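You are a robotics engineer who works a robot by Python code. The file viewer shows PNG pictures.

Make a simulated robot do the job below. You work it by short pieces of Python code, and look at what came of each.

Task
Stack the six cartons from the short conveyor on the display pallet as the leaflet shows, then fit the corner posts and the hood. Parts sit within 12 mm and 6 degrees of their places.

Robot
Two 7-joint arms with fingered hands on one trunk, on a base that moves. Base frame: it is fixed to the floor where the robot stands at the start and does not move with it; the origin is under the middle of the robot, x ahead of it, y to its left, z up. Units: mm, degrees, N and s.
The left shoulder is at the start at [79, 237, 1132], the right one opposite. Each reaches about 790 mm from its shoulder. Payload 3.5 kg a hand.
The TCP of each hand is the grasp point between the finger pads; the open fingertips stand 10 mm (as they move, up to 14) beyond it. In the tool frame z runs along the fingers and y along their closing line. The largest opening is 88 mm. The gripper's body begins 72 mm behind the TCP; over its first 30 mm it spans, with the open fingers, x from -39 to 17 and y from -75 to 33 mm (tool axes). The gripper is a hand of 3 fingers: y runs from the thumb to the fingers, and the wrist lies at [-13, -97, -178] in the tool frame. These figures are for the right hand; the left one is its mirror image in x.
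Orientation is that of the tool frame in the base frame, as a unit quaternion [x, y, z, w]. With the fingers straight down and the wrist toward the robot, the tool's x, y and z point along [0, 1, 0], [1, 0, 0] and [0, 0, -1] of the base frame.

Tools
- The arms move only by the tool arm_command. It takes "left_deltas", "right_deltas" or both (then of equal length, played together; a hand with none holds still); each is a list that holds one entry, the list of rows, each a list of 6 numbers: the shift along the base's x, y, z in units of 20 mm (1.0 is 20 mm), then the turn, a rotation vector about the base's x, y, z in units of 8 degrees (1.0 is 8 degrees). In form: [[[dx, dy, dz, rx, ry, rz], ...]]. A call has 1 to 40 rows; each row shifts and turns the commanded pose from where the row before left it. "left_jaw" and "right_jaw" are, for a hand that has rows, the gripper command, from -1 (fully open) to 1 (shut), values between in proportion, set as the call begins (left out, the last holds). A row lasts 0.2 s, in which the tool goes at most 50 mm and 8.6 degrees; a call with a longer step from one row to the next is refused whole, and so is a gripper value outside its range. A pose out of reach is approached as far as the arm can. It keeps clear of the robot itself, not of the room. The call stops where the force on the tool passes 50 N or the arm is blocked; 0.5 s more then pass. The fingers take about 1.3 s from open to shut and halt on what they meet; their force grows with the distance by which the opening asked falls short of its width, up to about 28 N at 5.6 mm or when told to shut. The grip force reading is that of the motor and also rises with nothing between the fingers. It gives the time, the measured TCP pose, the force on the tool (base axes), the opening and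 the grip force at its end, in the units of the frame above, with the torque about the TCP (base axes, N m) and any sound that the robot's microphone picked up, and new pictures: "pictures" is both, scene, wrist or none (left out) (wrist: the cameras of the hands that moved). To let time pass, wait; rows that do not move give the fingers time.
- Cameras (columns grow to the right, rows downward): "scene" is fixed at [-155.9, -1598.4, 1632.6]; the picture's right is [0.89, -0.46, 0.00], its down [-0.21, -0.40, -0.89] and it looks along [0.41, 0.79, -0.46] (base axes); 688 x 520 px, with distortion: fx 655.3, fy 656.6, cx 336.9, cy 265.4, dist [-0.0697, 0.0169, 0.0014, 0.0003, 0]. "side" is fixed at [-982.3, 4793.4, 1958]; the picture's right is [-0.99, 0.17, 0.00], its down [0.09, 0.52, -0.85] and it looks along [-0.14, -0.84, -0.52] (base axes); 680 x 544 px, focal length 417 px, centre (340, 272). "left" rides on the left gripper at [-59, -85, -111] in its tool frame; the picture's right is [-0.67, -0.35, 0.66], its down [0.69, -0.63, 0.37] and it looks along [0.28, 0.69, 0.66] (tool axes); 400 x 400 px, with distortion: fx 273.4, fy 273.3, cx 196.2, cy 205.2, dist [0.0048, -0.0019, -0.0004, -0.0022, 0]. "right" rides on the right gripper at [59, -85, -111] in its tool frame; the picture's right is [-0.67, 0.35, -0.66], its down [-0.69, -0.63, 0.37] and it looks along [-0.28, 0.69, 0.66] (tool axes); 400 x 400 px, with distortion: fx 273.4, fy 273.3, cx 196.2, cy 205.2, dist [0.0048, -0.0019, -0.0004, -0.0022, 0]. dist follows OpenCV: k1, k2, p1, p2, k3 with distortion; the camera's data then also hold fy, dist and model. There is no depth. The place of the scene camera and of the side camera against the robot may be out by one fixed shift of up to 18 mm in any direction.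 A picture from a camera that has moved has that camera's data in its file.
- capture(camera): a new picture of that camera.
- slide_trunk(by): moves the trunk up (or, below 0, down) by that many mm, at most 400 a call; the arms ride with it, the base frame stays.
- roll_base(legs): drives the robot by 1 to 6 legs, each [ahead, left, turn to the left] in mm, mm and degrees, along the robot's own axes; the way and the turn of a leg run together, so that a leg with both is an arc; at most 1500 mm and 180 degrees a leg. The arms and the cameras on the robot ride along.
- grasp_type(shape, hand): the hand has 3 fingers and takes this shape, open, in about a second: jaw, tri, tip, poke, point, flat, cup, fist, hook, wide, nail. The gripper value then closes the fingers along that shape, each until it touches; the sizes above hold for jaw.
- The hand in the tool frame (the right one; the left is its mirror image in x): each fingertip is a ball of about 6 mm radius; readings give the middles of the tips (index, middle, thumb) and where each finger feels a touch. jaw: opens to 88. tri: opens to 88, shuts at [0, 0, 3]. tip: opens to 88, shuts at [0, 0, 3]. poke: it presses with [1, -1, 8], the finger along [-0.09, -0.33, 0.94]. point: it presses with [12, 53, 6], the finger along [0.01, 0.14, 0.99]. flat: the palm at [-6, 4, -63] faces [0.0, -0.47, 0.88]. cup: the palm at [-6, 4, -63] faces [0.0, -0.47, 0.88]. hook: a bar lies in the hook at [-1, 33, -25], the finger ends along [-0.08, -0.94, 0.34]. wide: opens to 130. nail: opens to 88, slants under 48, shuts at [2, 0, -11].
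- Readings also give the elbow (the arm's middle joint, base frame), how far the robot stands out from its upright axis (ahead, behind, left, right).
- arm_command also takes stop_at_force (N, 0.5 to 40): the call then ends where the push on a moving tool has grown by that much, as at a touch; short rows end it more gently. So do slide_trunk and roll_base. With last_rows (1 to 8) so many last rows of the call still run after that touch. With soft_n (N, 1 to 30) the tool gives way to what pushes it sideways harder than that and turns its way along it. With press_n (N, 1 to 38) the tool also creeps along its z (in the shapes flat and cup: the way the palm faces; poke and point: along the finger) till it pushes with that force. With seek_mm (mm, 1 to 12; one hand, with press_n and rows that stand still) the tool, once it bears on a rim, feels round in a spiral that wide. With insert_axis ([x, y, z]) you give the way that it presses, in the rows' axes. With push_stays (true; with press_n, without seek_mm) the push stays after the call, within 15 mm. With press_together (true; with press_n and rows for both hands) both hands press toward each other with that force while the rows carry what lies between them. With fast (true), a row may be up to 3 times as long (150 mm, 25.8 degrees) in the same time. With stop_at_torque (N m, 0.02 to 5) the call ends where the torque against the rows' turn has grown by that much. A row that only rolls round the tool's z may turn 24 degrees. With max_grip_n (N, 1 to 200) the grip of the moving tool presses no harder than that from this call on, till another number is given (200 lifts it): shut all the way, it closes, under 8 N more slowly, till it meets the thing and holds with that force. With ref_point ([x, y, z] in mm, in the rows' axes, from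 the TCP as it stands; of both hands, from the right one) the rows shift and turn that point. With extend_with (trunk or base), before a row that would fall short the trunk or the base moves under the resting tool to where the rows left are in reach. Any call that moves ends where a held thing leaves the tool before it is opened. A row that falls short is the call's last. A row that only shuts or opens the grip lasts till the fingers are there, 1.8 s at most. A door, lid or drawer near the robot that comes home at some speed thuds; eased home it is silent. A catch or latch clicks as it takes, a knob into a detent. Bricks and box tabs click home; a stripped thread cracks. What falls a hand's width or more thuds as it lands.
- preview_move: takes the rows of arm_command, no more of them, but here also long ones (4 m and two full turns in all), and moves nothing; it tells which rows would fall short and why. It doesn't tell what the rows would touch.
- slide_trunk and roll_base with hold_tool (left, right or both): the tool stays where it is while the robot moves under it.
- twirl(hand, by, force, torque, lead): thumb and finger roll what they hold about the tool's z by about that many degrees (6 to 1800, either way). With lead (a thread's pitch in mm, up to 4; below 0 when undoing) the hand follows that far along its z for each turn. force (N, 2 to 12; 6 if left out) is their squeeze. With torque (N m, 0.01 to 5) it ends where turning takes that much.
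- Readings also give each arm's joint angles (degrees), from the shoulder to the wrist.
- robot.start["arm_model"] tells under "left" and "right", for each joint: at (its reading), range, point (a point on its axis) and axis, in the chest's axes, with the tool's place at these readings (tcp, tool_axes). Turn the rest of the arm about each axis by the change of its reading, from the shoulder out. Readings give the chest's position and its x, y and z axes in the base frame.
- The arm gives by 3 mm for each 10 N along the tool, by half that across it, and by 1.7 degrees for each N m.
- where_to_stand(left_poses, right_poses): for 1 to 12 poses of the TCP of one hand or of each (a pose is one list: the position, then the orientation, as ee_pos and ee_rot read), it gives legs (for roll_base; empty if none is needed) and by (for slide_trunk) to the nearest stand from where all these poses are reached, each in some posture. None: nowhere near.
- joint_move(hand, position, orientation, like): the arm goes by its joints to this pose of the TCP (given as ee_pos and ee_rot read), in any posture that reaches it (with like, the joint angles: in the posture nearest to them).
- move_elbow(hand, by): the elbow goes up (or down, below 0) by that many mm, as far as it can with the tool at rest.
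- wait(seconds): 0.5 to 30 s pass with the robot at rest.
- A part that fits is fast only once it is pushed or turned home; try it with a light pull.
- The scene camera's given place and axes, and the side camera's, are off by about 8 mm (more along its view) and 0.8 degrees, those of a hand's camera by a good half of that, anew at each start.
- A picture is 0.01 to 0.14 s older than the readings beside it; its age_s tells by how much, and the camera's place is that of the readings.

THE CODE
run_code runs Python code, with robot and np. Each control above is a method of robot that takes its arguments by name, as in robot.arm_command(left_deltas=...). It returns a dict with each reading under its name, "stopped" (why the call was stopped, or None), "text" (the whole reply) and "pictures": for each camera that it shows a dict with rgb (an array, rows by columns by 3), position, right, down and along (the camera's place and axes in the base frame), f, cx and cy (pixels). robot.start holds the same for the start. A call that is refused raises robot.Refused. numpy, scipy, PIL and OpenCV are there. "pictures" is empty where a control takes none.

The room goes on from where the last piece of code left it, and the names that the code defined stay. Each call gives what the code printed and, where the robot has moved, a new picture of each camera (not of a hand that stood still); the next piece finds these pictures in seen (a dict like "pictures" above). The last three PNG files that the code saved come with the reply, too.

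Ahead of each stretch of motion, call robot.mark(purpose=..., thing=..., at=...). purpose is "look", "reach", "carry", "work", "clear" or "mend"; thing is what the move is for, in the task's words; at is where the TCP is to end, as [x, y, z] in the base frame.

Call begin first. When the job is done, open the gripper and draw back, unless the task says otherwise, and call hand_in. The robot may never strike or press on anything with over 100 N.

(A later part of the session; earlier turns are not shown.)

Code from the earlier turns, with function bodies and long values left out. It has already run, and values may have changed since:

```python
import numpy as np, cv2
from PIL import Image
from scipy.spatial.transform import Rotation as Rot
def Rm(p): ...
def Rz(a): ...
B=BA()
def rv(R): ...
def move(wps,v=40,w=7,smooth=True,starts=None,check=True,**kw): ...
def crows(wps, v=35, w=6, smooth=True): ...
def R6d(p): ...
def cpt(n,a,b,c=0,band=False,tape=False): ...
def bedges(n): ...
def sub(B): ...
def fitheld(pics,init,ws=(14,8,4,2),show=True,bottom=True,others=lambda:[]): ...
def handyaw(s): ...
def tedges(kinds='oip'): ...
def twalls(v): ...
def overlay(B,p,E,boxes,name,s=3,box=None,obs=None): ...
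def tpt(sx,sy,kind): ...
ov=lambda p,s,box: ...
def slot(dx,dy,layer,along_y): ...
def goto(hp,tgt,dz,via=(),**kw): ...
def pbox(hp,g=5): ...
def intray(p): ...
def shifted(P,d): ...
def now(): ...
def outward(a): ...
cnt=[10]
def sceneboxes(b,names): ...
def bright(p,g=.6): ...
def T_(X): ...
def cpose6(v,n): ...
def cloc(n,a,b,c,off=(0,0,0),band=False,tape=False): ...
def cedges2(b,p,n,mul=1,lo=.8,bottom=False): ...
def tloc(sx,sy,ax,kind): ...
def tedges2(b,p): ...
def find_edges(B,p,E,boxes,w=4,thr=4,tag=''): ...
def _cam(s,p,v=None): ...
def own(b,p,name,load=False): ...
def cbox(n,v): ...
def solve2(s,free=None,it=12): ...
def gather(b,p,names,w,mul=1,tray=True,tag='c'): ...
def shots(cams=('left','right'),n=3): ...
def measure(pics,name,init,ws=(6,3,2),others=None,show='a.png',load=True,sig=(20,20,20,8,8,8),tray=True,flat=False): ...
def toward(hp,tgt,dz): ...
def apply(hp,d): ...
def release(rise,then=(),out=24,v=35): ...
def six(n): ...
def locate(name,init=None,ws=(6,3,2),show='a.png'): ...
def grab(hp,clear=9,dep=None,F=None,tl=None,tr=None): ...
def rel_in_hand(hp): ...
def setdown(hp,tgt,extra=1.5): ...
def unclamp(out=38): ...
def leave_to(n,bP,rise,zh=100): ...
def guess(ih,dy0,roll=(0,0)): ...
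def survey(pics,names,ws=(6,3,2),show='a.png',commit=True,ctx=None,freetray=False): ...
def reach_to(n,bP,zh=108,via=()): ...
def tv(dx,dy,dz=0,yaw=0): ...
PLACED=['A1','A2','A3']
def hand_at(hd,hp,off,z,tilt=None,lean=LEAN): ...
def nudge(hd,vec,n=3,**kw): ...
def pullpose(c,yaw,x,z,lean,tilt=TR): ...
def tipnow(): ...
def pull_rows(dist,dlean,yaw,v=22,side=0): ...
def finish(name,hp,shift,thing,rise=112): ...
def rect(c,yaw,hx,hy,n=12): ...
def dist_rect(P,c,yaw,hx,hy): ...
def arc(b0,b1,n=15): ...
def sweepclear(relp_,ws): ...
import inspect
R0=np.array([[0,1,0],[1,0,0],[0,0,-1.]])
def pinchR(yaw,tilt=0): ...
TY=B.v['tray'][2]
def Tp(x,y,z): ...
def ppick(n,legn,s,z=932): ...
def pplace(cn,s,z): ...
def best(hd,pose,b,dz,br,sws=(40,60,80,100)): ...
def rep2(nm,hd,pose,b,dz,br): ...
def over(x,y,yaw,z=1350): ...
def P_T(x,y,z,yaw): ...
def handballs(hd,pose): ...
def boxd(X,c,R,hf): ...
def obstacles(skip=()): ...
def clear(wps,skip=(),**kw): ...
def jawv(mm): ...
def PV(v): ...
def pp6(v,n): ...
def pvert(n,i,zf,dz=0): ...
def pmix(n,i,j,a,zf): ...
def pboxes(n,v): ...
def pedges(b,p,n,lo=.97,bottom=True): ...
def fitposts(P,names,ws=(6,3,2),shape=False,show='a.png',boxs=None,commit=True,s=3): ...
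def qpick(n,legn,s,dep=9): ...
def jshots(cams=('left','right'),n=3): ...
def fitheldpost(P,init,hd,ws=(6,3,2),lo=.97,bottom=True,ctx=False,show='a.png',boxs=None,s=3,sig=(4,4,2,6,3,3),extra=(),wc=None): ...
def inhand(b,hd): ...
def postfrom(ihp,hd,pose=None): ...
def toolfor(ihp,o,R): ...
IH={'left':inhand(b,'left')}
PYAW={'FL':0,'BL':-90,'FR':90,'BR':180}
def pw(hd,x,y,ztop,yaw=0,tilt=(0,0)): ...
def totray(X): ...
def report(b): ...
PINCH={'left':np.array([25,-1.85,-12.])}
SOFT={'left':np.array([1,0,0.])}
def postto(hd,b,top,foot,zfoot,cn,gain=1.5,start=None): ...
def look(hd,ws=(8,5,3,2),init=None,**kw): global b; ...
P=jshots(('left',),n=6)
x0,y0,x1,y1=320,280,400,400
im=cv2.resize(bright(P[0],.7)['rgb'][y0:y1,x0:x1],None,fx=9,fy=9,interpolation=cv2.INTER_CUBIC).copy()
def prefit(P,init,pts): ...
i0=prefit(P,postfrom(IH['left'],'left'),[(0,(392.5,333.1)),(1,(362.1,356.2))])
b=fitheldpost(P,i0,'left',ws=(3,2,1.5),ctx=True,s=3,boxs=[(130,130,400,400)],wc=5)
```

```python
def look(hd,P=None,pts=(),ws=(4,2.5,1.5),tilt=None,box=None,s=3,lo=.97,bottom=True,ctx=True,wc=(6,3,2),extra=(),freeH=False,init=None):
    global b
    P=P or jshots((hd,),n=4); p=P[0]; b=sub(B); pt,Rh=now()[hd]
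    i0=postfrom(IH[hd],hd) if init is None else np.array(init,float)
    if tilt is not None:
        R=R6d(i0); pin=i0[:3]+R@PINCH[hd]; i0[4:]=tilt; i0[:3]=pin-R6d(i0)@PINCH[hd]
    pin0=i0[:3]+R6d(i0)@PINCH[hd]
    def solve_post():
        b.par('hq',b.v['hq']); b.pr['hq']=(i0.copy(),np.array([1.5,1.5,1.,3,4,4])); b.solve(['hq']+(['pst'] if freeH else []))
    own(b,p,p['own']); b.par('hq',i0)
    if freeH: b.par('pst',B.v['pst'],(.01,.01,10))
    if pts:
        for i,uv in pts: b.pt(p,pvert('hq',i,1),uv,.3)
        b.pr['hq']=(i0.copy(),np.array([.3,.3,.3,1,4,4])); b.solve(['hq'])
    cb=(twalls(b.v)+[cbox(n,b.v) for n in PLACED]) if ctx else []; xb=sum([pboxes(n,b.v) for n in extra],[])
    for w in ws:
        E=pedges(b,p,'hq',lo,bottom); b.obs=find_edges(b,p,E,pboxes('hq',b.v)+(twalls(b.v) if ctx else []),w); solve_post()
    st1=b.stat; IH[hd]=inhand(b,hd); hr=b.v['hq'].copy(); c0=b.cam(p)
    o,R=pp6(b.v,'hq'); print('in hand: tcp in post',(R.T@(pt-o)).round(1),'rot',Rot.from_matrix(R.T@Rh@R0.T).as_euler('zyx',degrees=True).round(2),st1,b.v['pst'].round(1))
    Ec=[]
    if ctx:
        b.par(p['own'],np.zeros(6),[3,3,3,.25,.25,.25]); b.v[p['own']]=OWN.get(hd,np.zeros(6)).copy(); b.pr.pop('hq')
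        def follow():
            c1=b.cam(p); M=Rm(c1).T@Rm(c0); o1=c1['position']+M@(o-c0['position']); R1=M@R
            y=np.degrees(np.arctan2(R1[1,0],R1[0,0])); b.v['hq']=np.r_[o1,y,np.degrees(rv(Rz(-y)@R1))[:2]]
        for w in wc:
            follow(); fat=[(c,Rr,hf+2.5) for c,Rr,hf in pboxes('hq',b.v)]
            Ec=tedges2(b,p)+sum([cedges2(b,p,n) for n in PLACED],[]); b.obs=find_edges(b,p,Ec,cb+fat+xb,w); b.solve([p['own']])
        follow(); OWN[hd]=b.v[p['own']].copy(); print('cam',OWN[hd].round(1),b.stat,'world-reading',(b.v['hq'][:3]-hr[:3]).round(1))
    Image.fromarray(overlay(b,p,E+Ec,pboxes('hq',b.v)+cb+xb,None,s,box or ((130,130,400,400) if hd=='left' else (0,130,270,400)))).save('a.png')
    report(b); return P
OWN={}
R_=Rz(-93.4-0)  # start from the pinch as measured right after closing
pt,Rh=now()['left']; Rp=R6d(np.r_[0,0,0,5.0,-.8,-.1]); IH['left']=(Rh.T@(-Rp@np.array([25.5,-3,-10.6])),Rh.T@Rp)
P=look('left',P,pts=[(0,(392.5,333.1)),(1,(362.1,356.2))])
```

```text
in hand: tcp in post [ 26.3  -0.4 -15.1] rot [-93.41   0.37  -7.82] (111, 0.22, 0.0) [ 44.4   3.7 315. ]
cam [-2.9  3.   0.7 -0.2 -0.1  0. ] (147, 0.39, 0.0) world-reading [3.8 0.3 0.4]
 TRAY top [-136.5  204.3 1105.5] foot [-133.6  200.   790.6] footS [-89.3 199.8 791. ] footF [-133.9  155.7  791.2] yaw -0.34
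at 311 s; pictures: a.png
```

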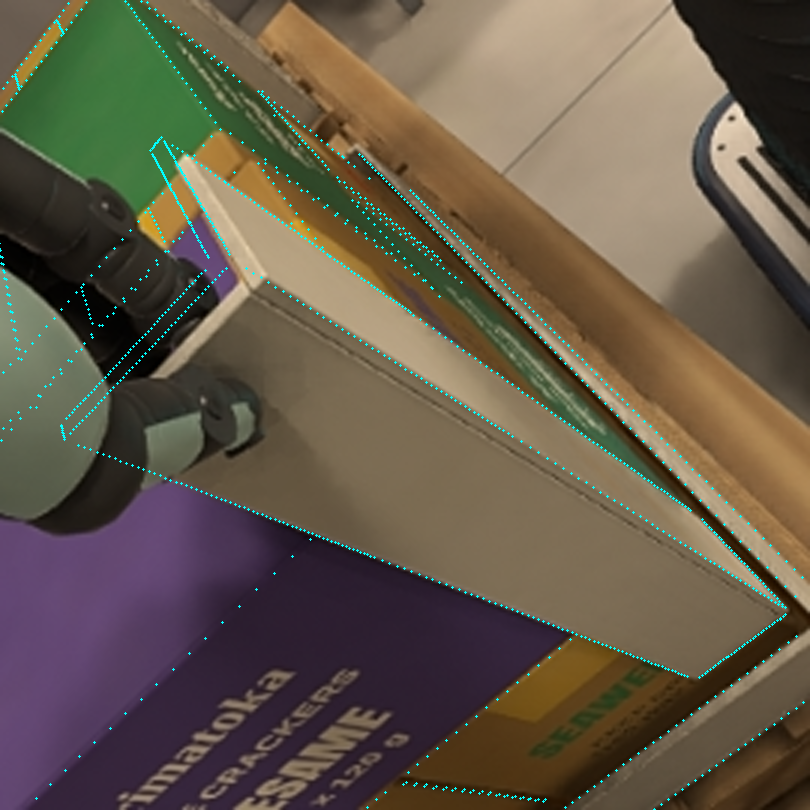

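```python
src=inspect.getsource(look)
src=src.replace("for i,uv in pts: b.pt(p,pvert('hq',i,1),uv,.3)","for i,zf,uv in pts: b.pt(p,pvert('hq',i,zf),uv,.3)").replace("np.array([.3,.3,.3,1,4,4])","np.array([2,2,2,1.5,4,4])")
import linecache
def define(src,name='<def%d>'):
    cnt[0]+=1; fn=name%cnt[0]; linecache.cache[fn]=(len(src),None,src.splitlines(True),fn); exec(compile(src,fn,'exec'),globals())
define(src)
IH['left']=(Rh.T@(-Rp@np.array([24,-3,-8.5])),Rh.T@Rp)
P=look('left',P,pts=[(0,1,(392.5,333.1)),(1,1,(362.1,356.2)),(0,0,(219.8,223.3)),(5,0,(192.7,181.3))],ws=(2.5,1.5))
P=look('left',P,ws=(1.5,),freeH=True)
```

```text
in hand: tcp in post [27.3 -2.  -8.6] rot [-93.88   0.73  -7.24] (127, 0.21, 0.0) [ 44.4   3.7 315. ]
cam [-2.7  3.4  0.5 -0.2 -0.  -0. ] (147, 0.45, 0.0) world-reading [3.9 0.7 0.3]
 TRAY top [-137.4  206.  1098.8] foot [-132.9  198.3  783.9] footS [-88.6 198.5 784.5] footF [-132.8  154.   785. ] yaw 0.16
in hand: tcp in post [27.3 -1.9 -8.5] rot [-93.99   0.69  -7.39] (127, 0.16, 0.0) [ 44.4   3.7 311.8]
cam [-2.7  3.4  0.5 -0.2 -0.  -0. ] (147, 0.46, 0.0) world-reading [3.9 0.7 0.3]
 TRAY top [-137.4  205.8 1098.7] foot [-133.3  199.1  787. ] footS [-88.9 199.3 787.6] footF [-133.1  154.7  787.9] yaw 0.26
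at 311 s; pictures: a.png
```

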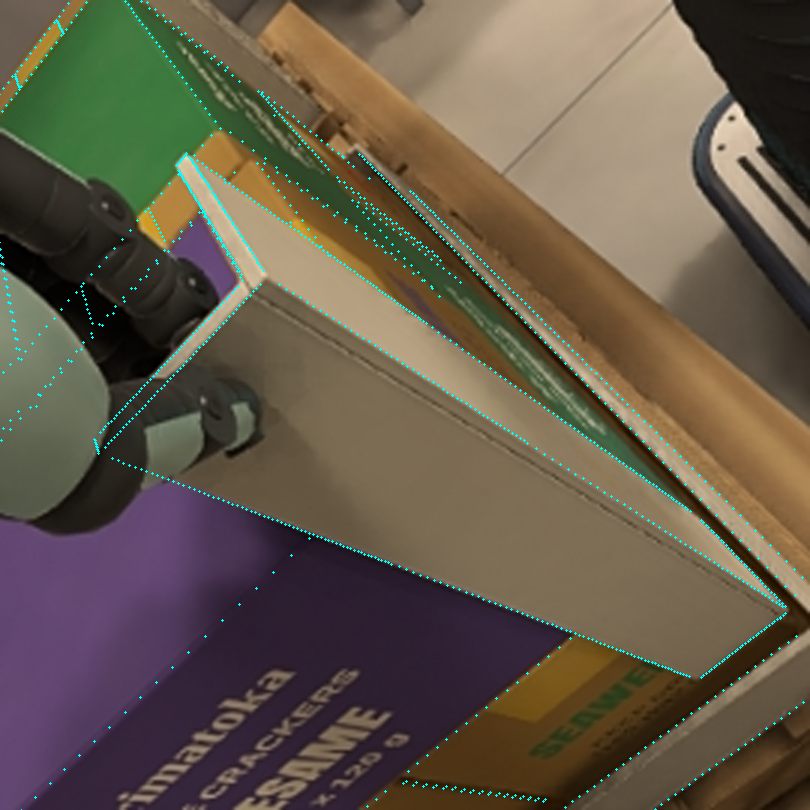

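```python
B.par('pst',[44.4,3.7,314.])
P=look('left',P,ws=(1.5,))
g=now()['left']; w1={'left':(g[0]+[0,0,-19],g[1])}
w2=postto('left',b,(-137.3,202.6),(-139.3,207),756,'FL',gain=1.55)
move([w1,w2],v=5,w=1.2,stop_at_force=3)
P=look('left',tilt=(0.1,0),ws=(6,3,1.5),bottom=False,lo=.9)
```

```text
in hand: tcp in post [27.3 -1.9 -8.5] rot [-93.96   0.72  -7.29] (126, 0.21, 0.0) [ 44.4   3.7 314. ]
cam [-2.7  3.4  0.5 -0.2 -0.  -0. ] (147, 0.46, 0.0) world-reading [3.9 0.7 0.3]
 TRAY top [-137.4  205.9 1098.7] foot [-133.1  198.6  784.8] footS [-88.7 198.7 785.4] footF [-132.9  154.2  785.8] yaw 0.23
 shift [  0.1  -2.9 -29.3] turn [ 3.2  1.4 -0.2]
t 313.3 stopped: None base [-33.6, -319.9, -11.1] chest [-58.2, -310.4, 1331.8]
  l [367.1, 88.2, 1061.8] F [-0.4, -0.6, -0.8] T [-0.02, -0.01, -0.01] q [-7, 76, 3, 87, -92, 100, 62] elb [93, 203, 1258]
  r [410.3, -631.1, 989.1] F [-0.1, 0.1, -0.6] T [0.0, 0.01, 0.01] q [40, 56, -53, 102, 58, -63, 59] elb [72, -804, 1214]
  | left_touch: [[-5.2, 1.6, 1.7], [9.3, -0.1, 2.6], [-0.1, -2.8, 2.4]]
  | left joints allow a turn about the tool's z of: [280.0, -90.0]
   err l [-1.4  0.6  0.8] [-0.2  0.1  0.4]
in hand: tcp in post [24.8 -1.5 -9.1] rot [-93.8    1.56  -5.38] (112, 0.19, 0.0) [ 44.4   3.7 314. ]
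cam [-1.6  2.   0.9 -0.1 -0.1 -0.1] (148, 0.46, 0.01) world-reading [ 2.3  0.  -0.3]
 TRAY top [-137.9  202.6 1070.4] foot [-135.9  202.4  756.4] footS [-91.5 202.5 756.7] footF [-135.7  158.   756.4] yaw 0.25
at 313 s; pictures: scene, left, side, a.png
```

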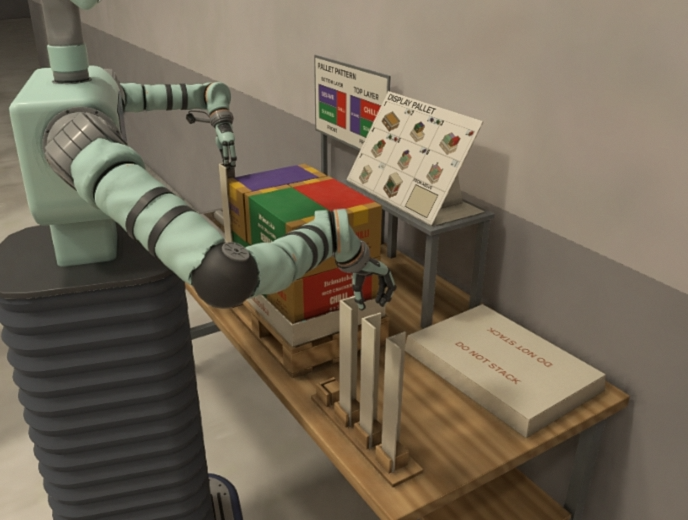

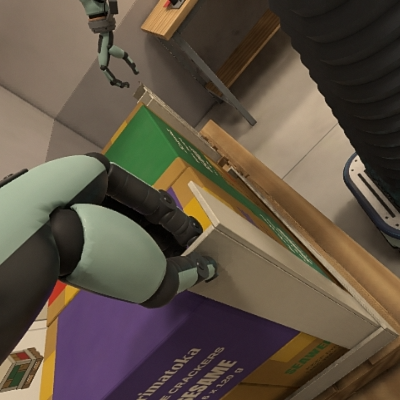

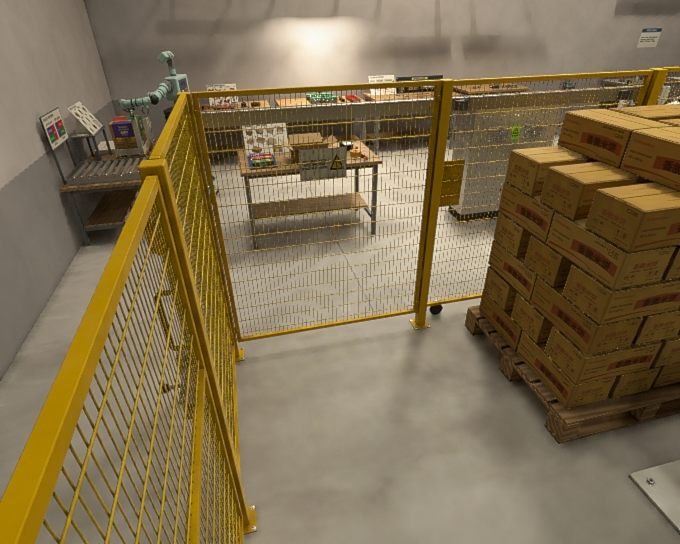

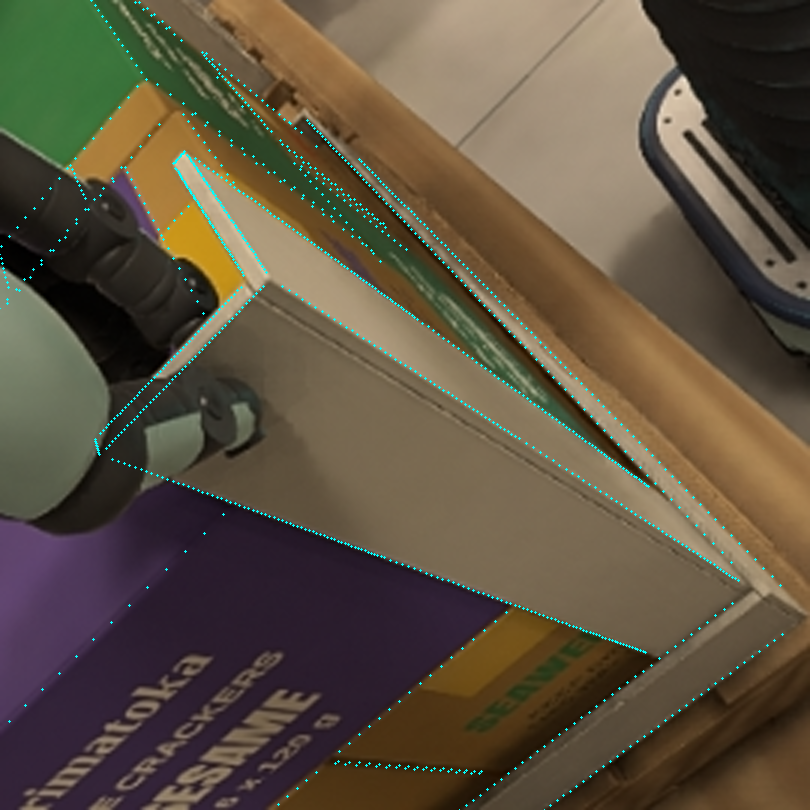

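```python
r=nudge('left',[0,0,-23],n=6,stop_at_force=3)
P=look('left',ws=(3,1.5),bottom=False,lo=.82)
```

```text
t 315.0 stopped: stopped in row 6 (left hand): the force on the tool changed by as much as was asked; the commanded pose now lies on the row's line, as far along as the tool got base [-33.6, -319.9, -11.1] chest [-57.9, -310.3, 1331.8]
  l [367.9, 87.2, 1044.7] F [1.1, -1.2, 1.7] T [-0.02, 0.01, 0.0] q [-6, 74, 1, 86, -92, 98, 61] elb [92, 198, 1249]
  r [410.7, -631.0, 989.0] F [0.0, 0.5, 0.0] T [-0.01, 0.04, 0.0] q [40, 56, -53, 102, 58, -63, 59] elb [72, -800, 1212]
  | left_touch: [[-5.2, 1.2, 2.4], [9.8, 0.3, 3.2], [0.4, -2.8, 2.4]]
  | left joints allow a turn about the tool's z of: [280.0, -90.0]
  | stopped in row 6 (left hand): the force on the tool changed by as much as was asked; the commanded pose now lies on the row's line, as far along as the tool got
in hand: tcp in post [ 25.8  -2.4 -10.6] rot [-94.65   1.84  -5.44] (112, 0.17, 0.0) [ 44.4   3.7 314. ]
cam [-1.3  2.9  1.7 -0.1 -0.1 -0. ] (147, 0.42, 0.0) world-reading [ 3.  -0.1 -1.4]
 TRAY top [-137.6  201.8 1053.6] foot [-134.3  201.9  739.6] footS [-89.9 202.8 740.1] footF [-133.3  157.5  739.6] yaw 1.18
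at 315 s; pictures: scene, left, side, a.png
```

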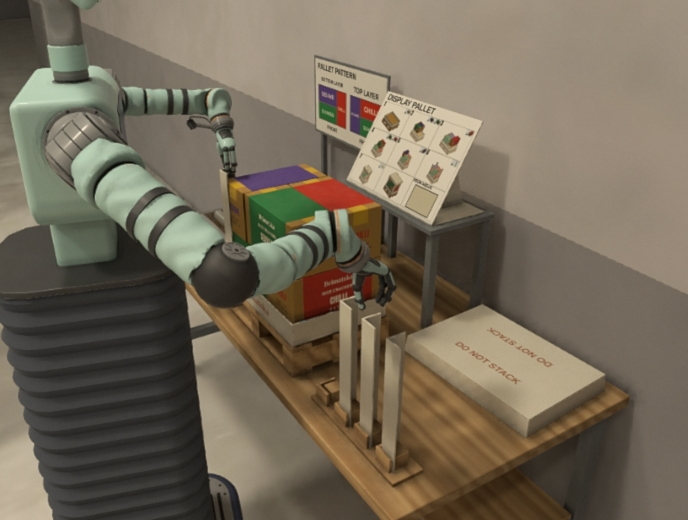

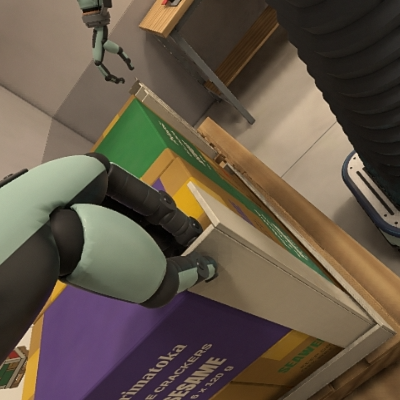

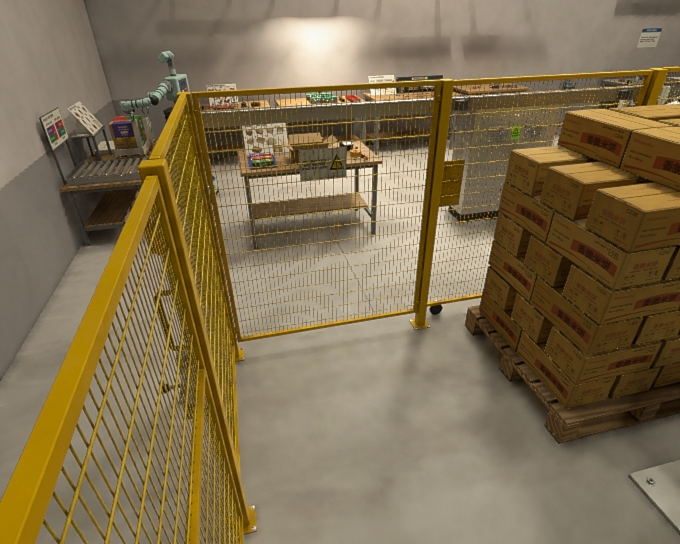

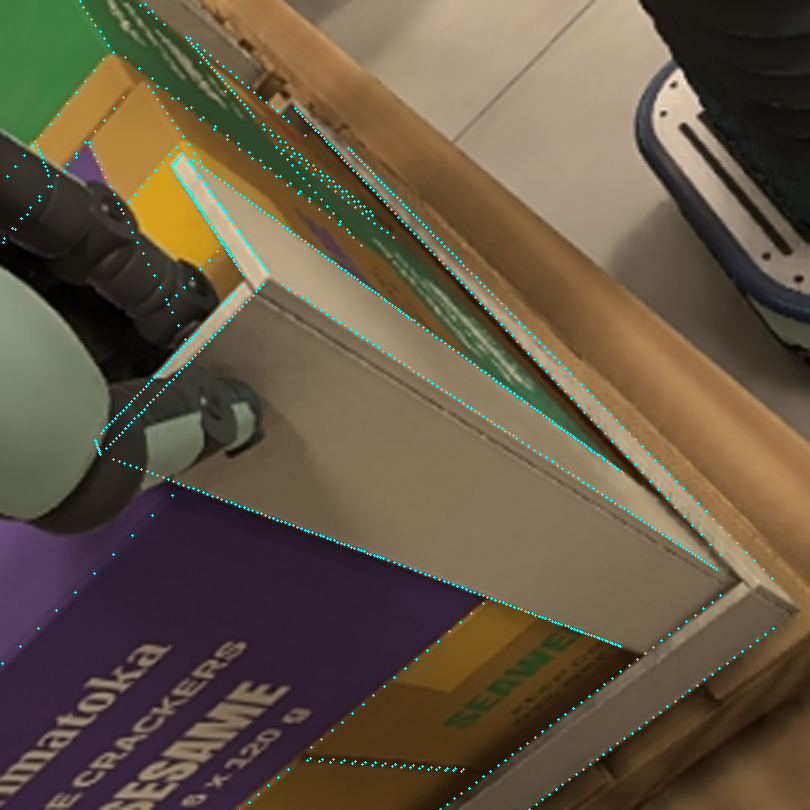

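```python
P=jshots(('left',),n=8)
def zoom(p,x0,y0,x1,y1,s=9,g=.7,name='b.png'):
    im=cv2.resize(bright(p,g)['rgb'][y0:y1,x0:x1],None,fx=s,fy=s,interpolation=cv2.INTER_CUBIC).copy()
    for x in range(x0,x1,10): cv2.putText(im,str(x),(int((x-x0+.5)*s),20),0,.4,(255,255,0)); im[:8,int((x-x0+.5)*s)]=255
    for y in range(y0,y1,10): cv2.putText(im,str(y),(10,int((y-y0+.5)*s)+4),0,.4,(255,255,0)); im[int((y-y0+.5)*s),:8]=255
    if name: Image.fromarray(im).save(name)
    return im
_=zoom(P[0],300,250,400,370)
r=robot.wait(seconds=.5) if False else None
```

```text
at 315 s; pictures: b.png
```

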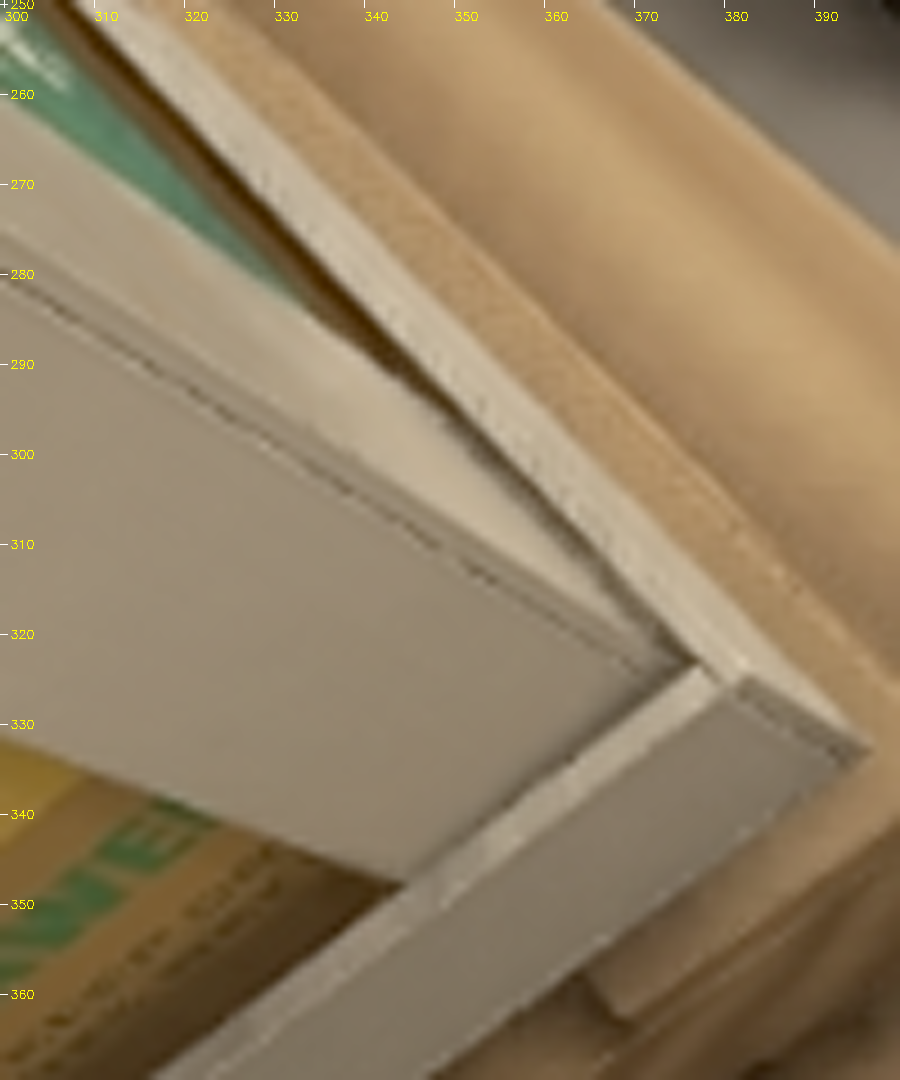

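```python
def turned(hd,d,rot,start=None):
    pt,Rh=start or now()[hd]; return {hd:(pt+Rz(TY)@np.array(d,float),Rot.from_rotvec(Rz(TY)@np.radians(rot)).as_matrix()@Rh)}
w0=turned('left',[0,.3,7],[.6,.5,-.4]); w1=turned('left',[-.3,.9,7.5],[2.2,2.2,-.8])
move([w0,w1],v=5,w=1.)
P=look('left',ws=(4,1.5),bottom=False,lo=.85)
_=zoom(P[0],300,250,400,370)
```

```text
t 316.5 stopped: None base [-33.6, -319.9, -11.1] chest [-58.1, -310.4, 1331.8]
  l [367.5, 87.5, 1050.8] F [0.1, -0.7, -1.3] T [-0.05, -0.04, -0.03] q [-3, 77, -1, 86, -94, 100, 63] elb [99, 201, 1262]
  r [410.3, -631.0, 989.2] F [1.1, -0.4, -0.7] T [0.01, 0.0, 0.0] q [40, 56, -53, 102, 58, -63, 59] elb [71, -802, 1212]
  | left_touch: [[-5.4, 0.3, 3.5], [9.1, 0.0, 2.8], [0.3, -3.0, 2.7]]
  | left joints allow a turn about the tool's z of: [280.0, -90.0]
   err l [-0.  -0.6 -1.4] [ 0.5  0.1 -0.4]
in hand: tcp in post [26.3 -2.8 -9.5] rot [-96.61   2.84  -4.32] (90, 0.25, 0.0) [ 44.4   3.7 314. ]
cam [-1.3  2.3 -0.2 -0.3  0.2 -0. ] (139, 0.37, 0.0) world-reading [2.2 0.5 0.5]
 TRAY top [-139.   202.5 1061.2] foot [-143.1  210.2  747.3] footS [-98.7 211.7 746.8] footF [-141.5  165.8  746.2] yaw 2.03
at 316 s; pictures: scene, left, side, a.png, b.png
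```

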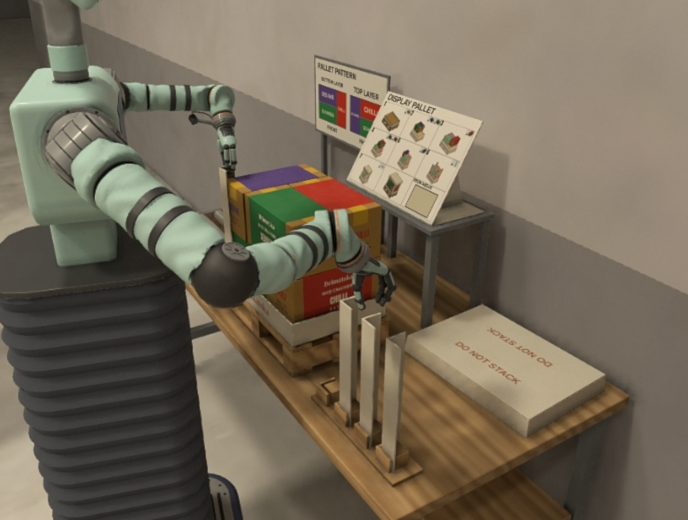

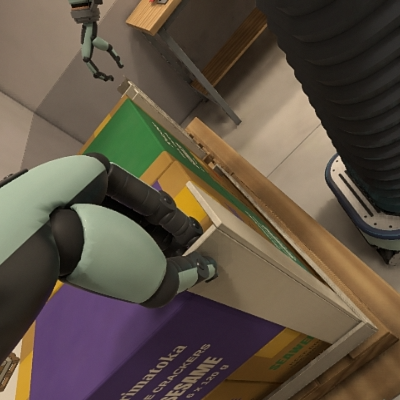

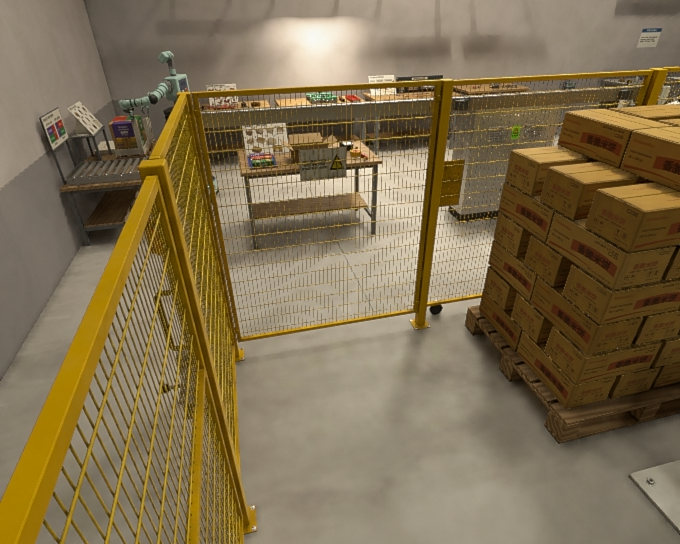

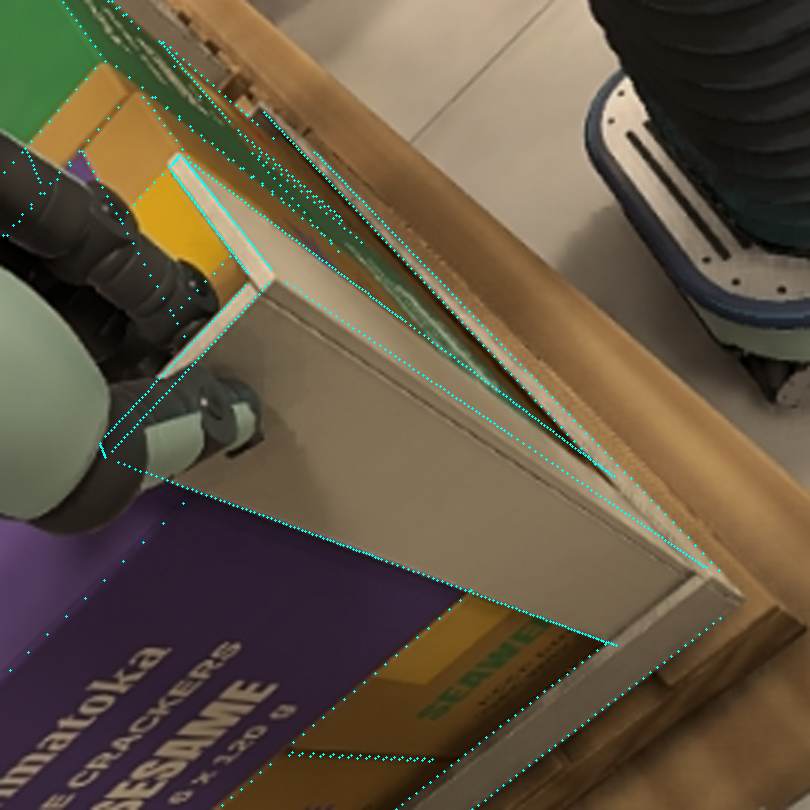

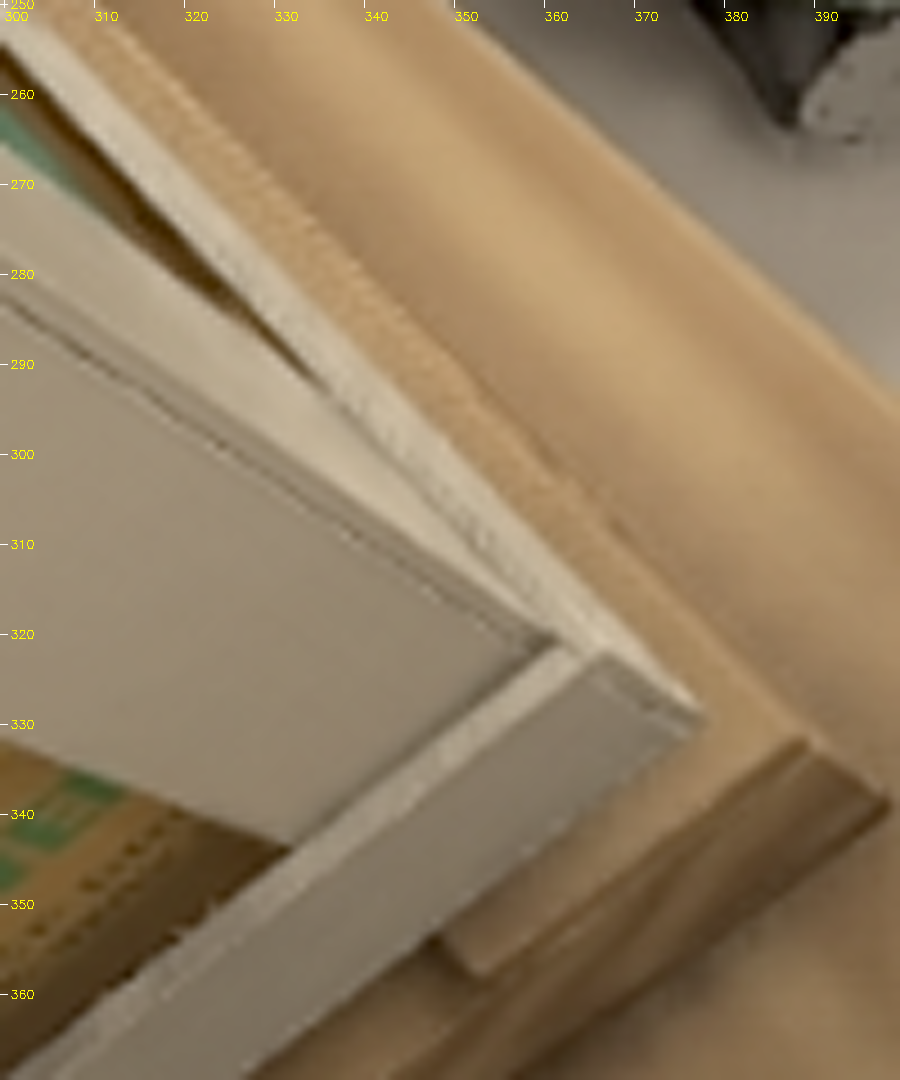

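```python
r=nudge('left',[0,0,-13],n=5,stop_at_force=3)
P=look('left',tilt=(0,0),ws=(4,2,1.5),bottom=False,lo=.8)
_=zoom(P[0],300,250,400,370)
```

```text
t 318.0 stopped: stopped in row 5 (left hand): the force on the tool changed by as much as was asked; the commanded pose now lies on the row's line, as far along as the tool got base [-33.6, -319.9, -11.1] chest [-57.8, -310.3, 1331.8]
  l [369.6, 88.4, 1043.9] F [0.5, -0.1, 0.6] T [-0.04, -0.02, -0.04] q [-3, 76, -2, 85, -94, 100, 62] elb [104, 199, 1257]
  r [410.7, -630.9, 989.0] F [0.1, -0.7, -0.2] T [-0.01, 0.01, 0.01] q [40, 56, -53, 102, 58, -63, 59] elb [73, -800, 1211]
  | left_touch: [[-4.4, 1.6, 3.1], [9.3, 0.0, 2.7], [-0.6, -2.8, 1.9]]
  | left joints allow a turn about the tool's z of: [280.0, -90.0]
  | stopped in row 5 (left hand): the force on the tool changed by as much as was asked; the commanded pose now lies on the row's line, as far along as the tool got
in hand: tcp in post [ 27.3  -3.8 -10.4] rot [-95.88   3.82  -2.43] (112, 0.23, 0.0) [ 44.4   3.7 314. ]
cam [-2.1  1.7  1.7 -0.2 -0.   0. ] (144, 0.4, 0.0) world-reading [ 2.7 -1.1 -0.4]
 TRAY top [-137.7  203.2 1053.7] foot [-136.3  201.6  739.7] footS [-91.9 202.7 739.9] footF [-135.3  157.2  739.9] yaw 1.37
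at 318 s; pictures: scene, left, side, a.png, b.png
```

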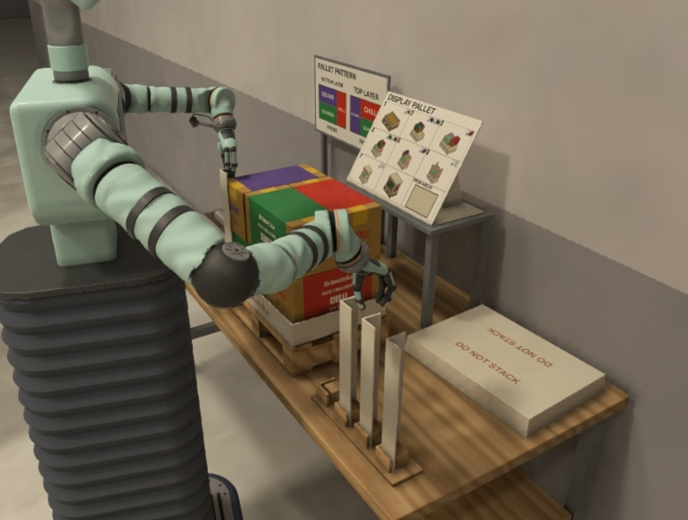

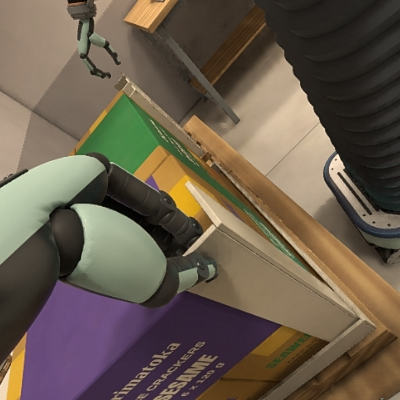

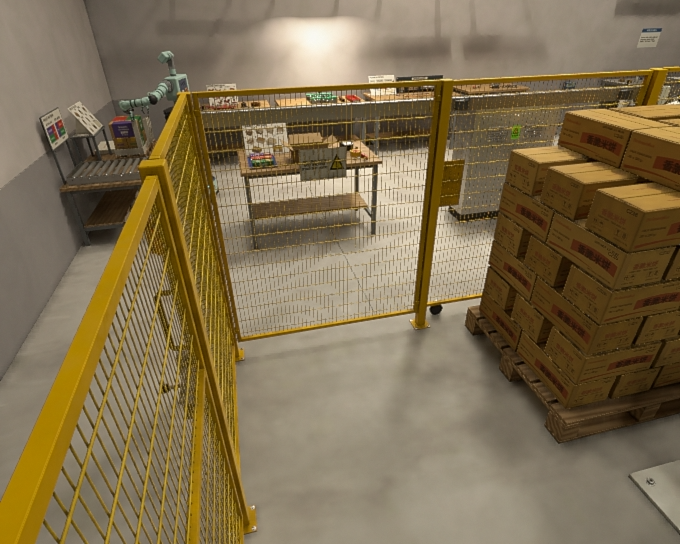

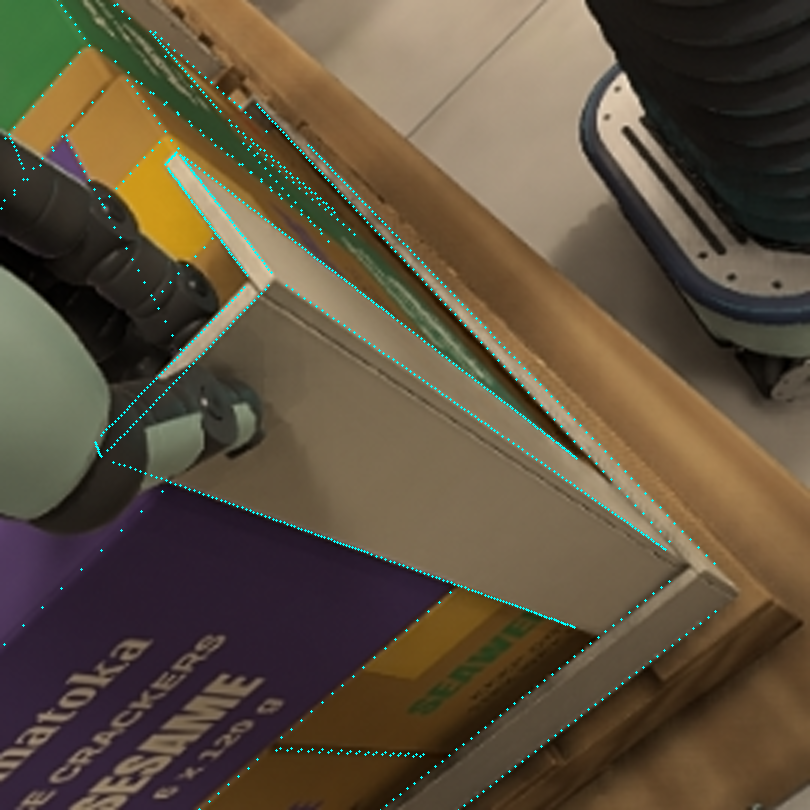

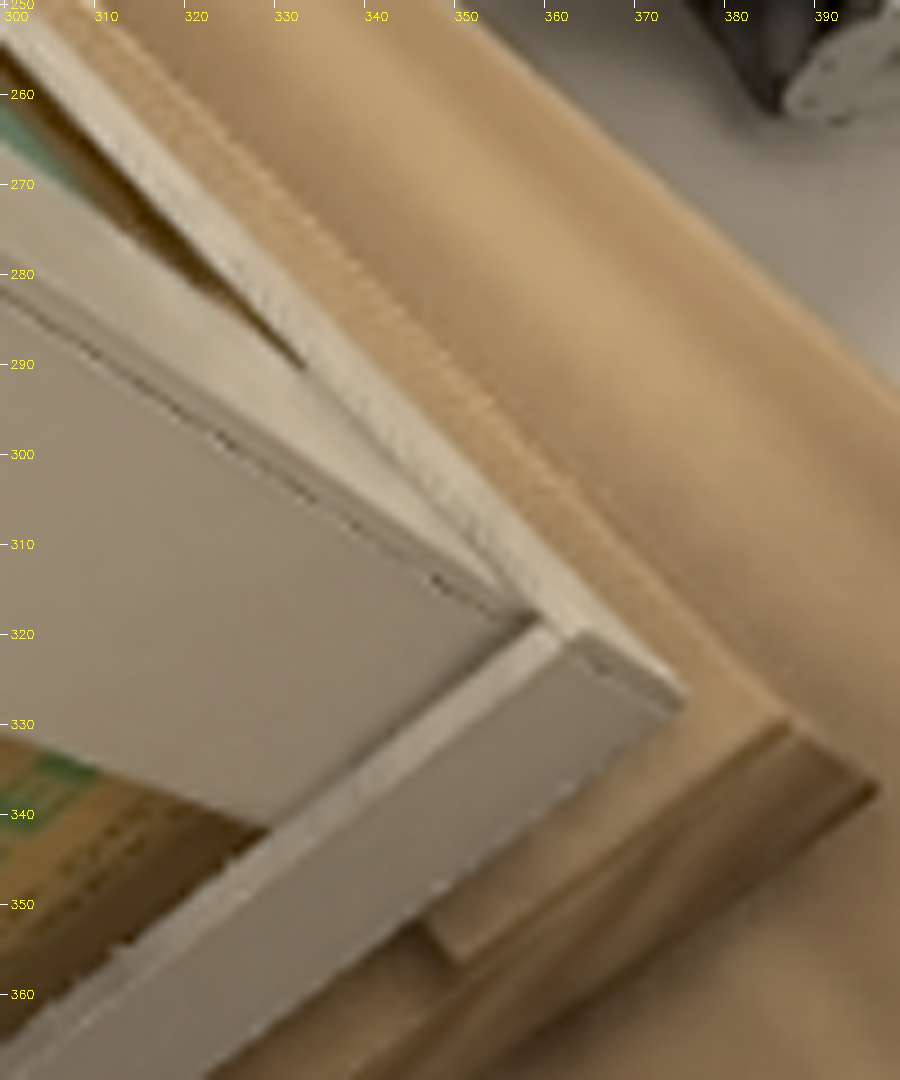

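```python
found={}
def walk(x,path,d=0):
    if isinstance(x,dict):
        if 'rgb' in x and 'position' in x:
            if id(x['rgb']) not in found: found[id(x['rgb'])]=(path,x)
        elif d<3:
            for k,v in list(x.items()): walk(v,path+'[%r]'%(k,),d+1)
    elif isinstance(x,(list,tuple)) and d<3 and len(x)<200:
        for i,v in enumerate(x): walk(v,path+'[%d]'%i,d+1)
for k,v in list(globals().items()):
    if not k.startswith('_') and k!='found': walk(v,k)
for o in B.obs: walk(o[1],'B.obs')
ALLP=[v for v in found.values() if v[1]['rgb'].shape[0]==400]
print(len(ALLP))
th=[]
for i,(n,p) in enumerate(ALLP):
    im=cv2.resize(p['rgb'],(200,200),interpolation=cv2.INTER_AREA).copy(); cv2.putText(im,'%d %s'%(i,n[:18]),(2,12),0,.42,(255,255,0)); th.append(im)
while len(th)%8: th.append(np.zeros((200,200,3),np.uint8))
Image.fromarray(np.vstack([np.hstack(th[i:i+8]) for i in range(0,len(th),8)])).save('a.png')
import os; print([f for f in os.listdir('.') if f.endswith('png')])
```

```text
43
['a.png', 'c.png', 'b.png']
at 318 s; pictures: a.png
```

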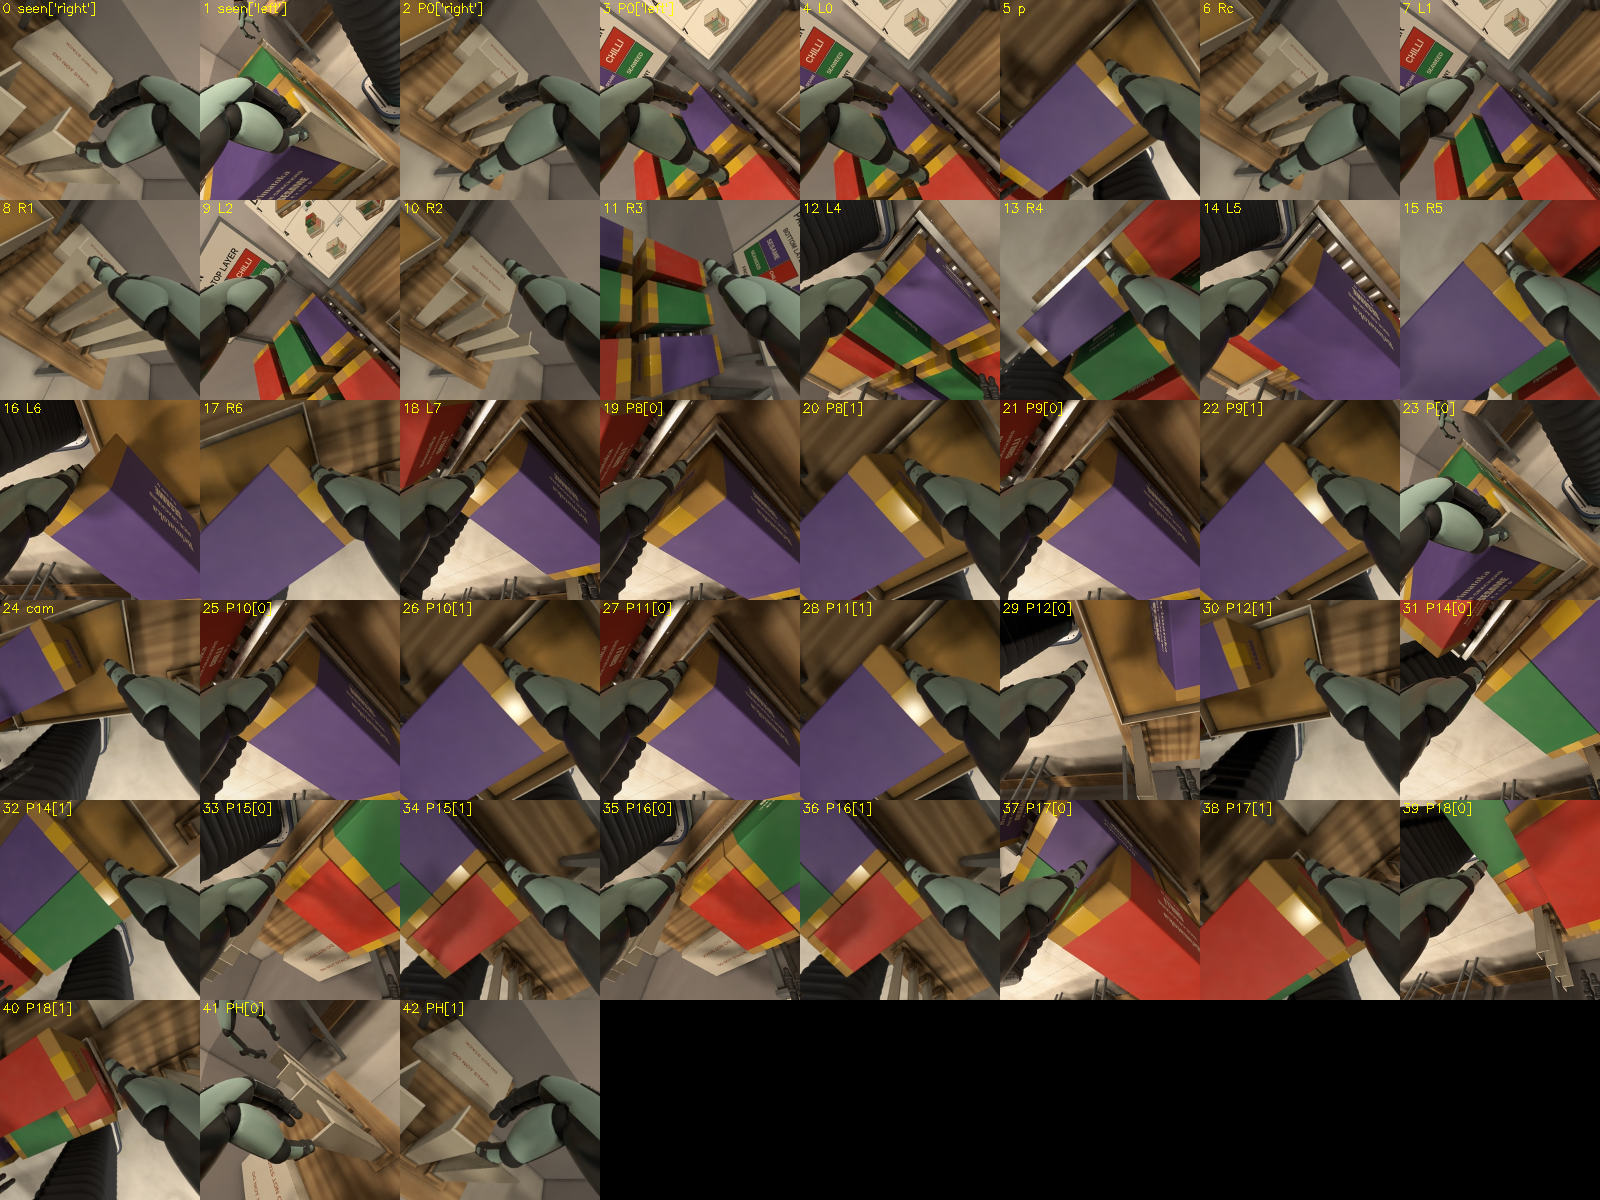

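```python
z=lambda i,*a,**k: zoom(ALLP[i][1],*a,name=None,**k)
Image.fromarray(np.hstack([z(30,0,20,300,290,s=3,g=.55),z(29,130,0,400,270,s=3,g=.6)])).save('a.png')
Image.fromarray(np.hstack([z(9,170,0,400,150,s=4,g=1),z(7,160,0,300,150,s=4,g=1)])).save('b.png')
Image.fromarray(np.hstack([z(17,130,0,280,150,s=6,g=.5),z(32,230,20,380,170,s=6,g=.5)])).save('c.png')
```

```text
at 318 s; pictures: a.png, b.png, c.png
```

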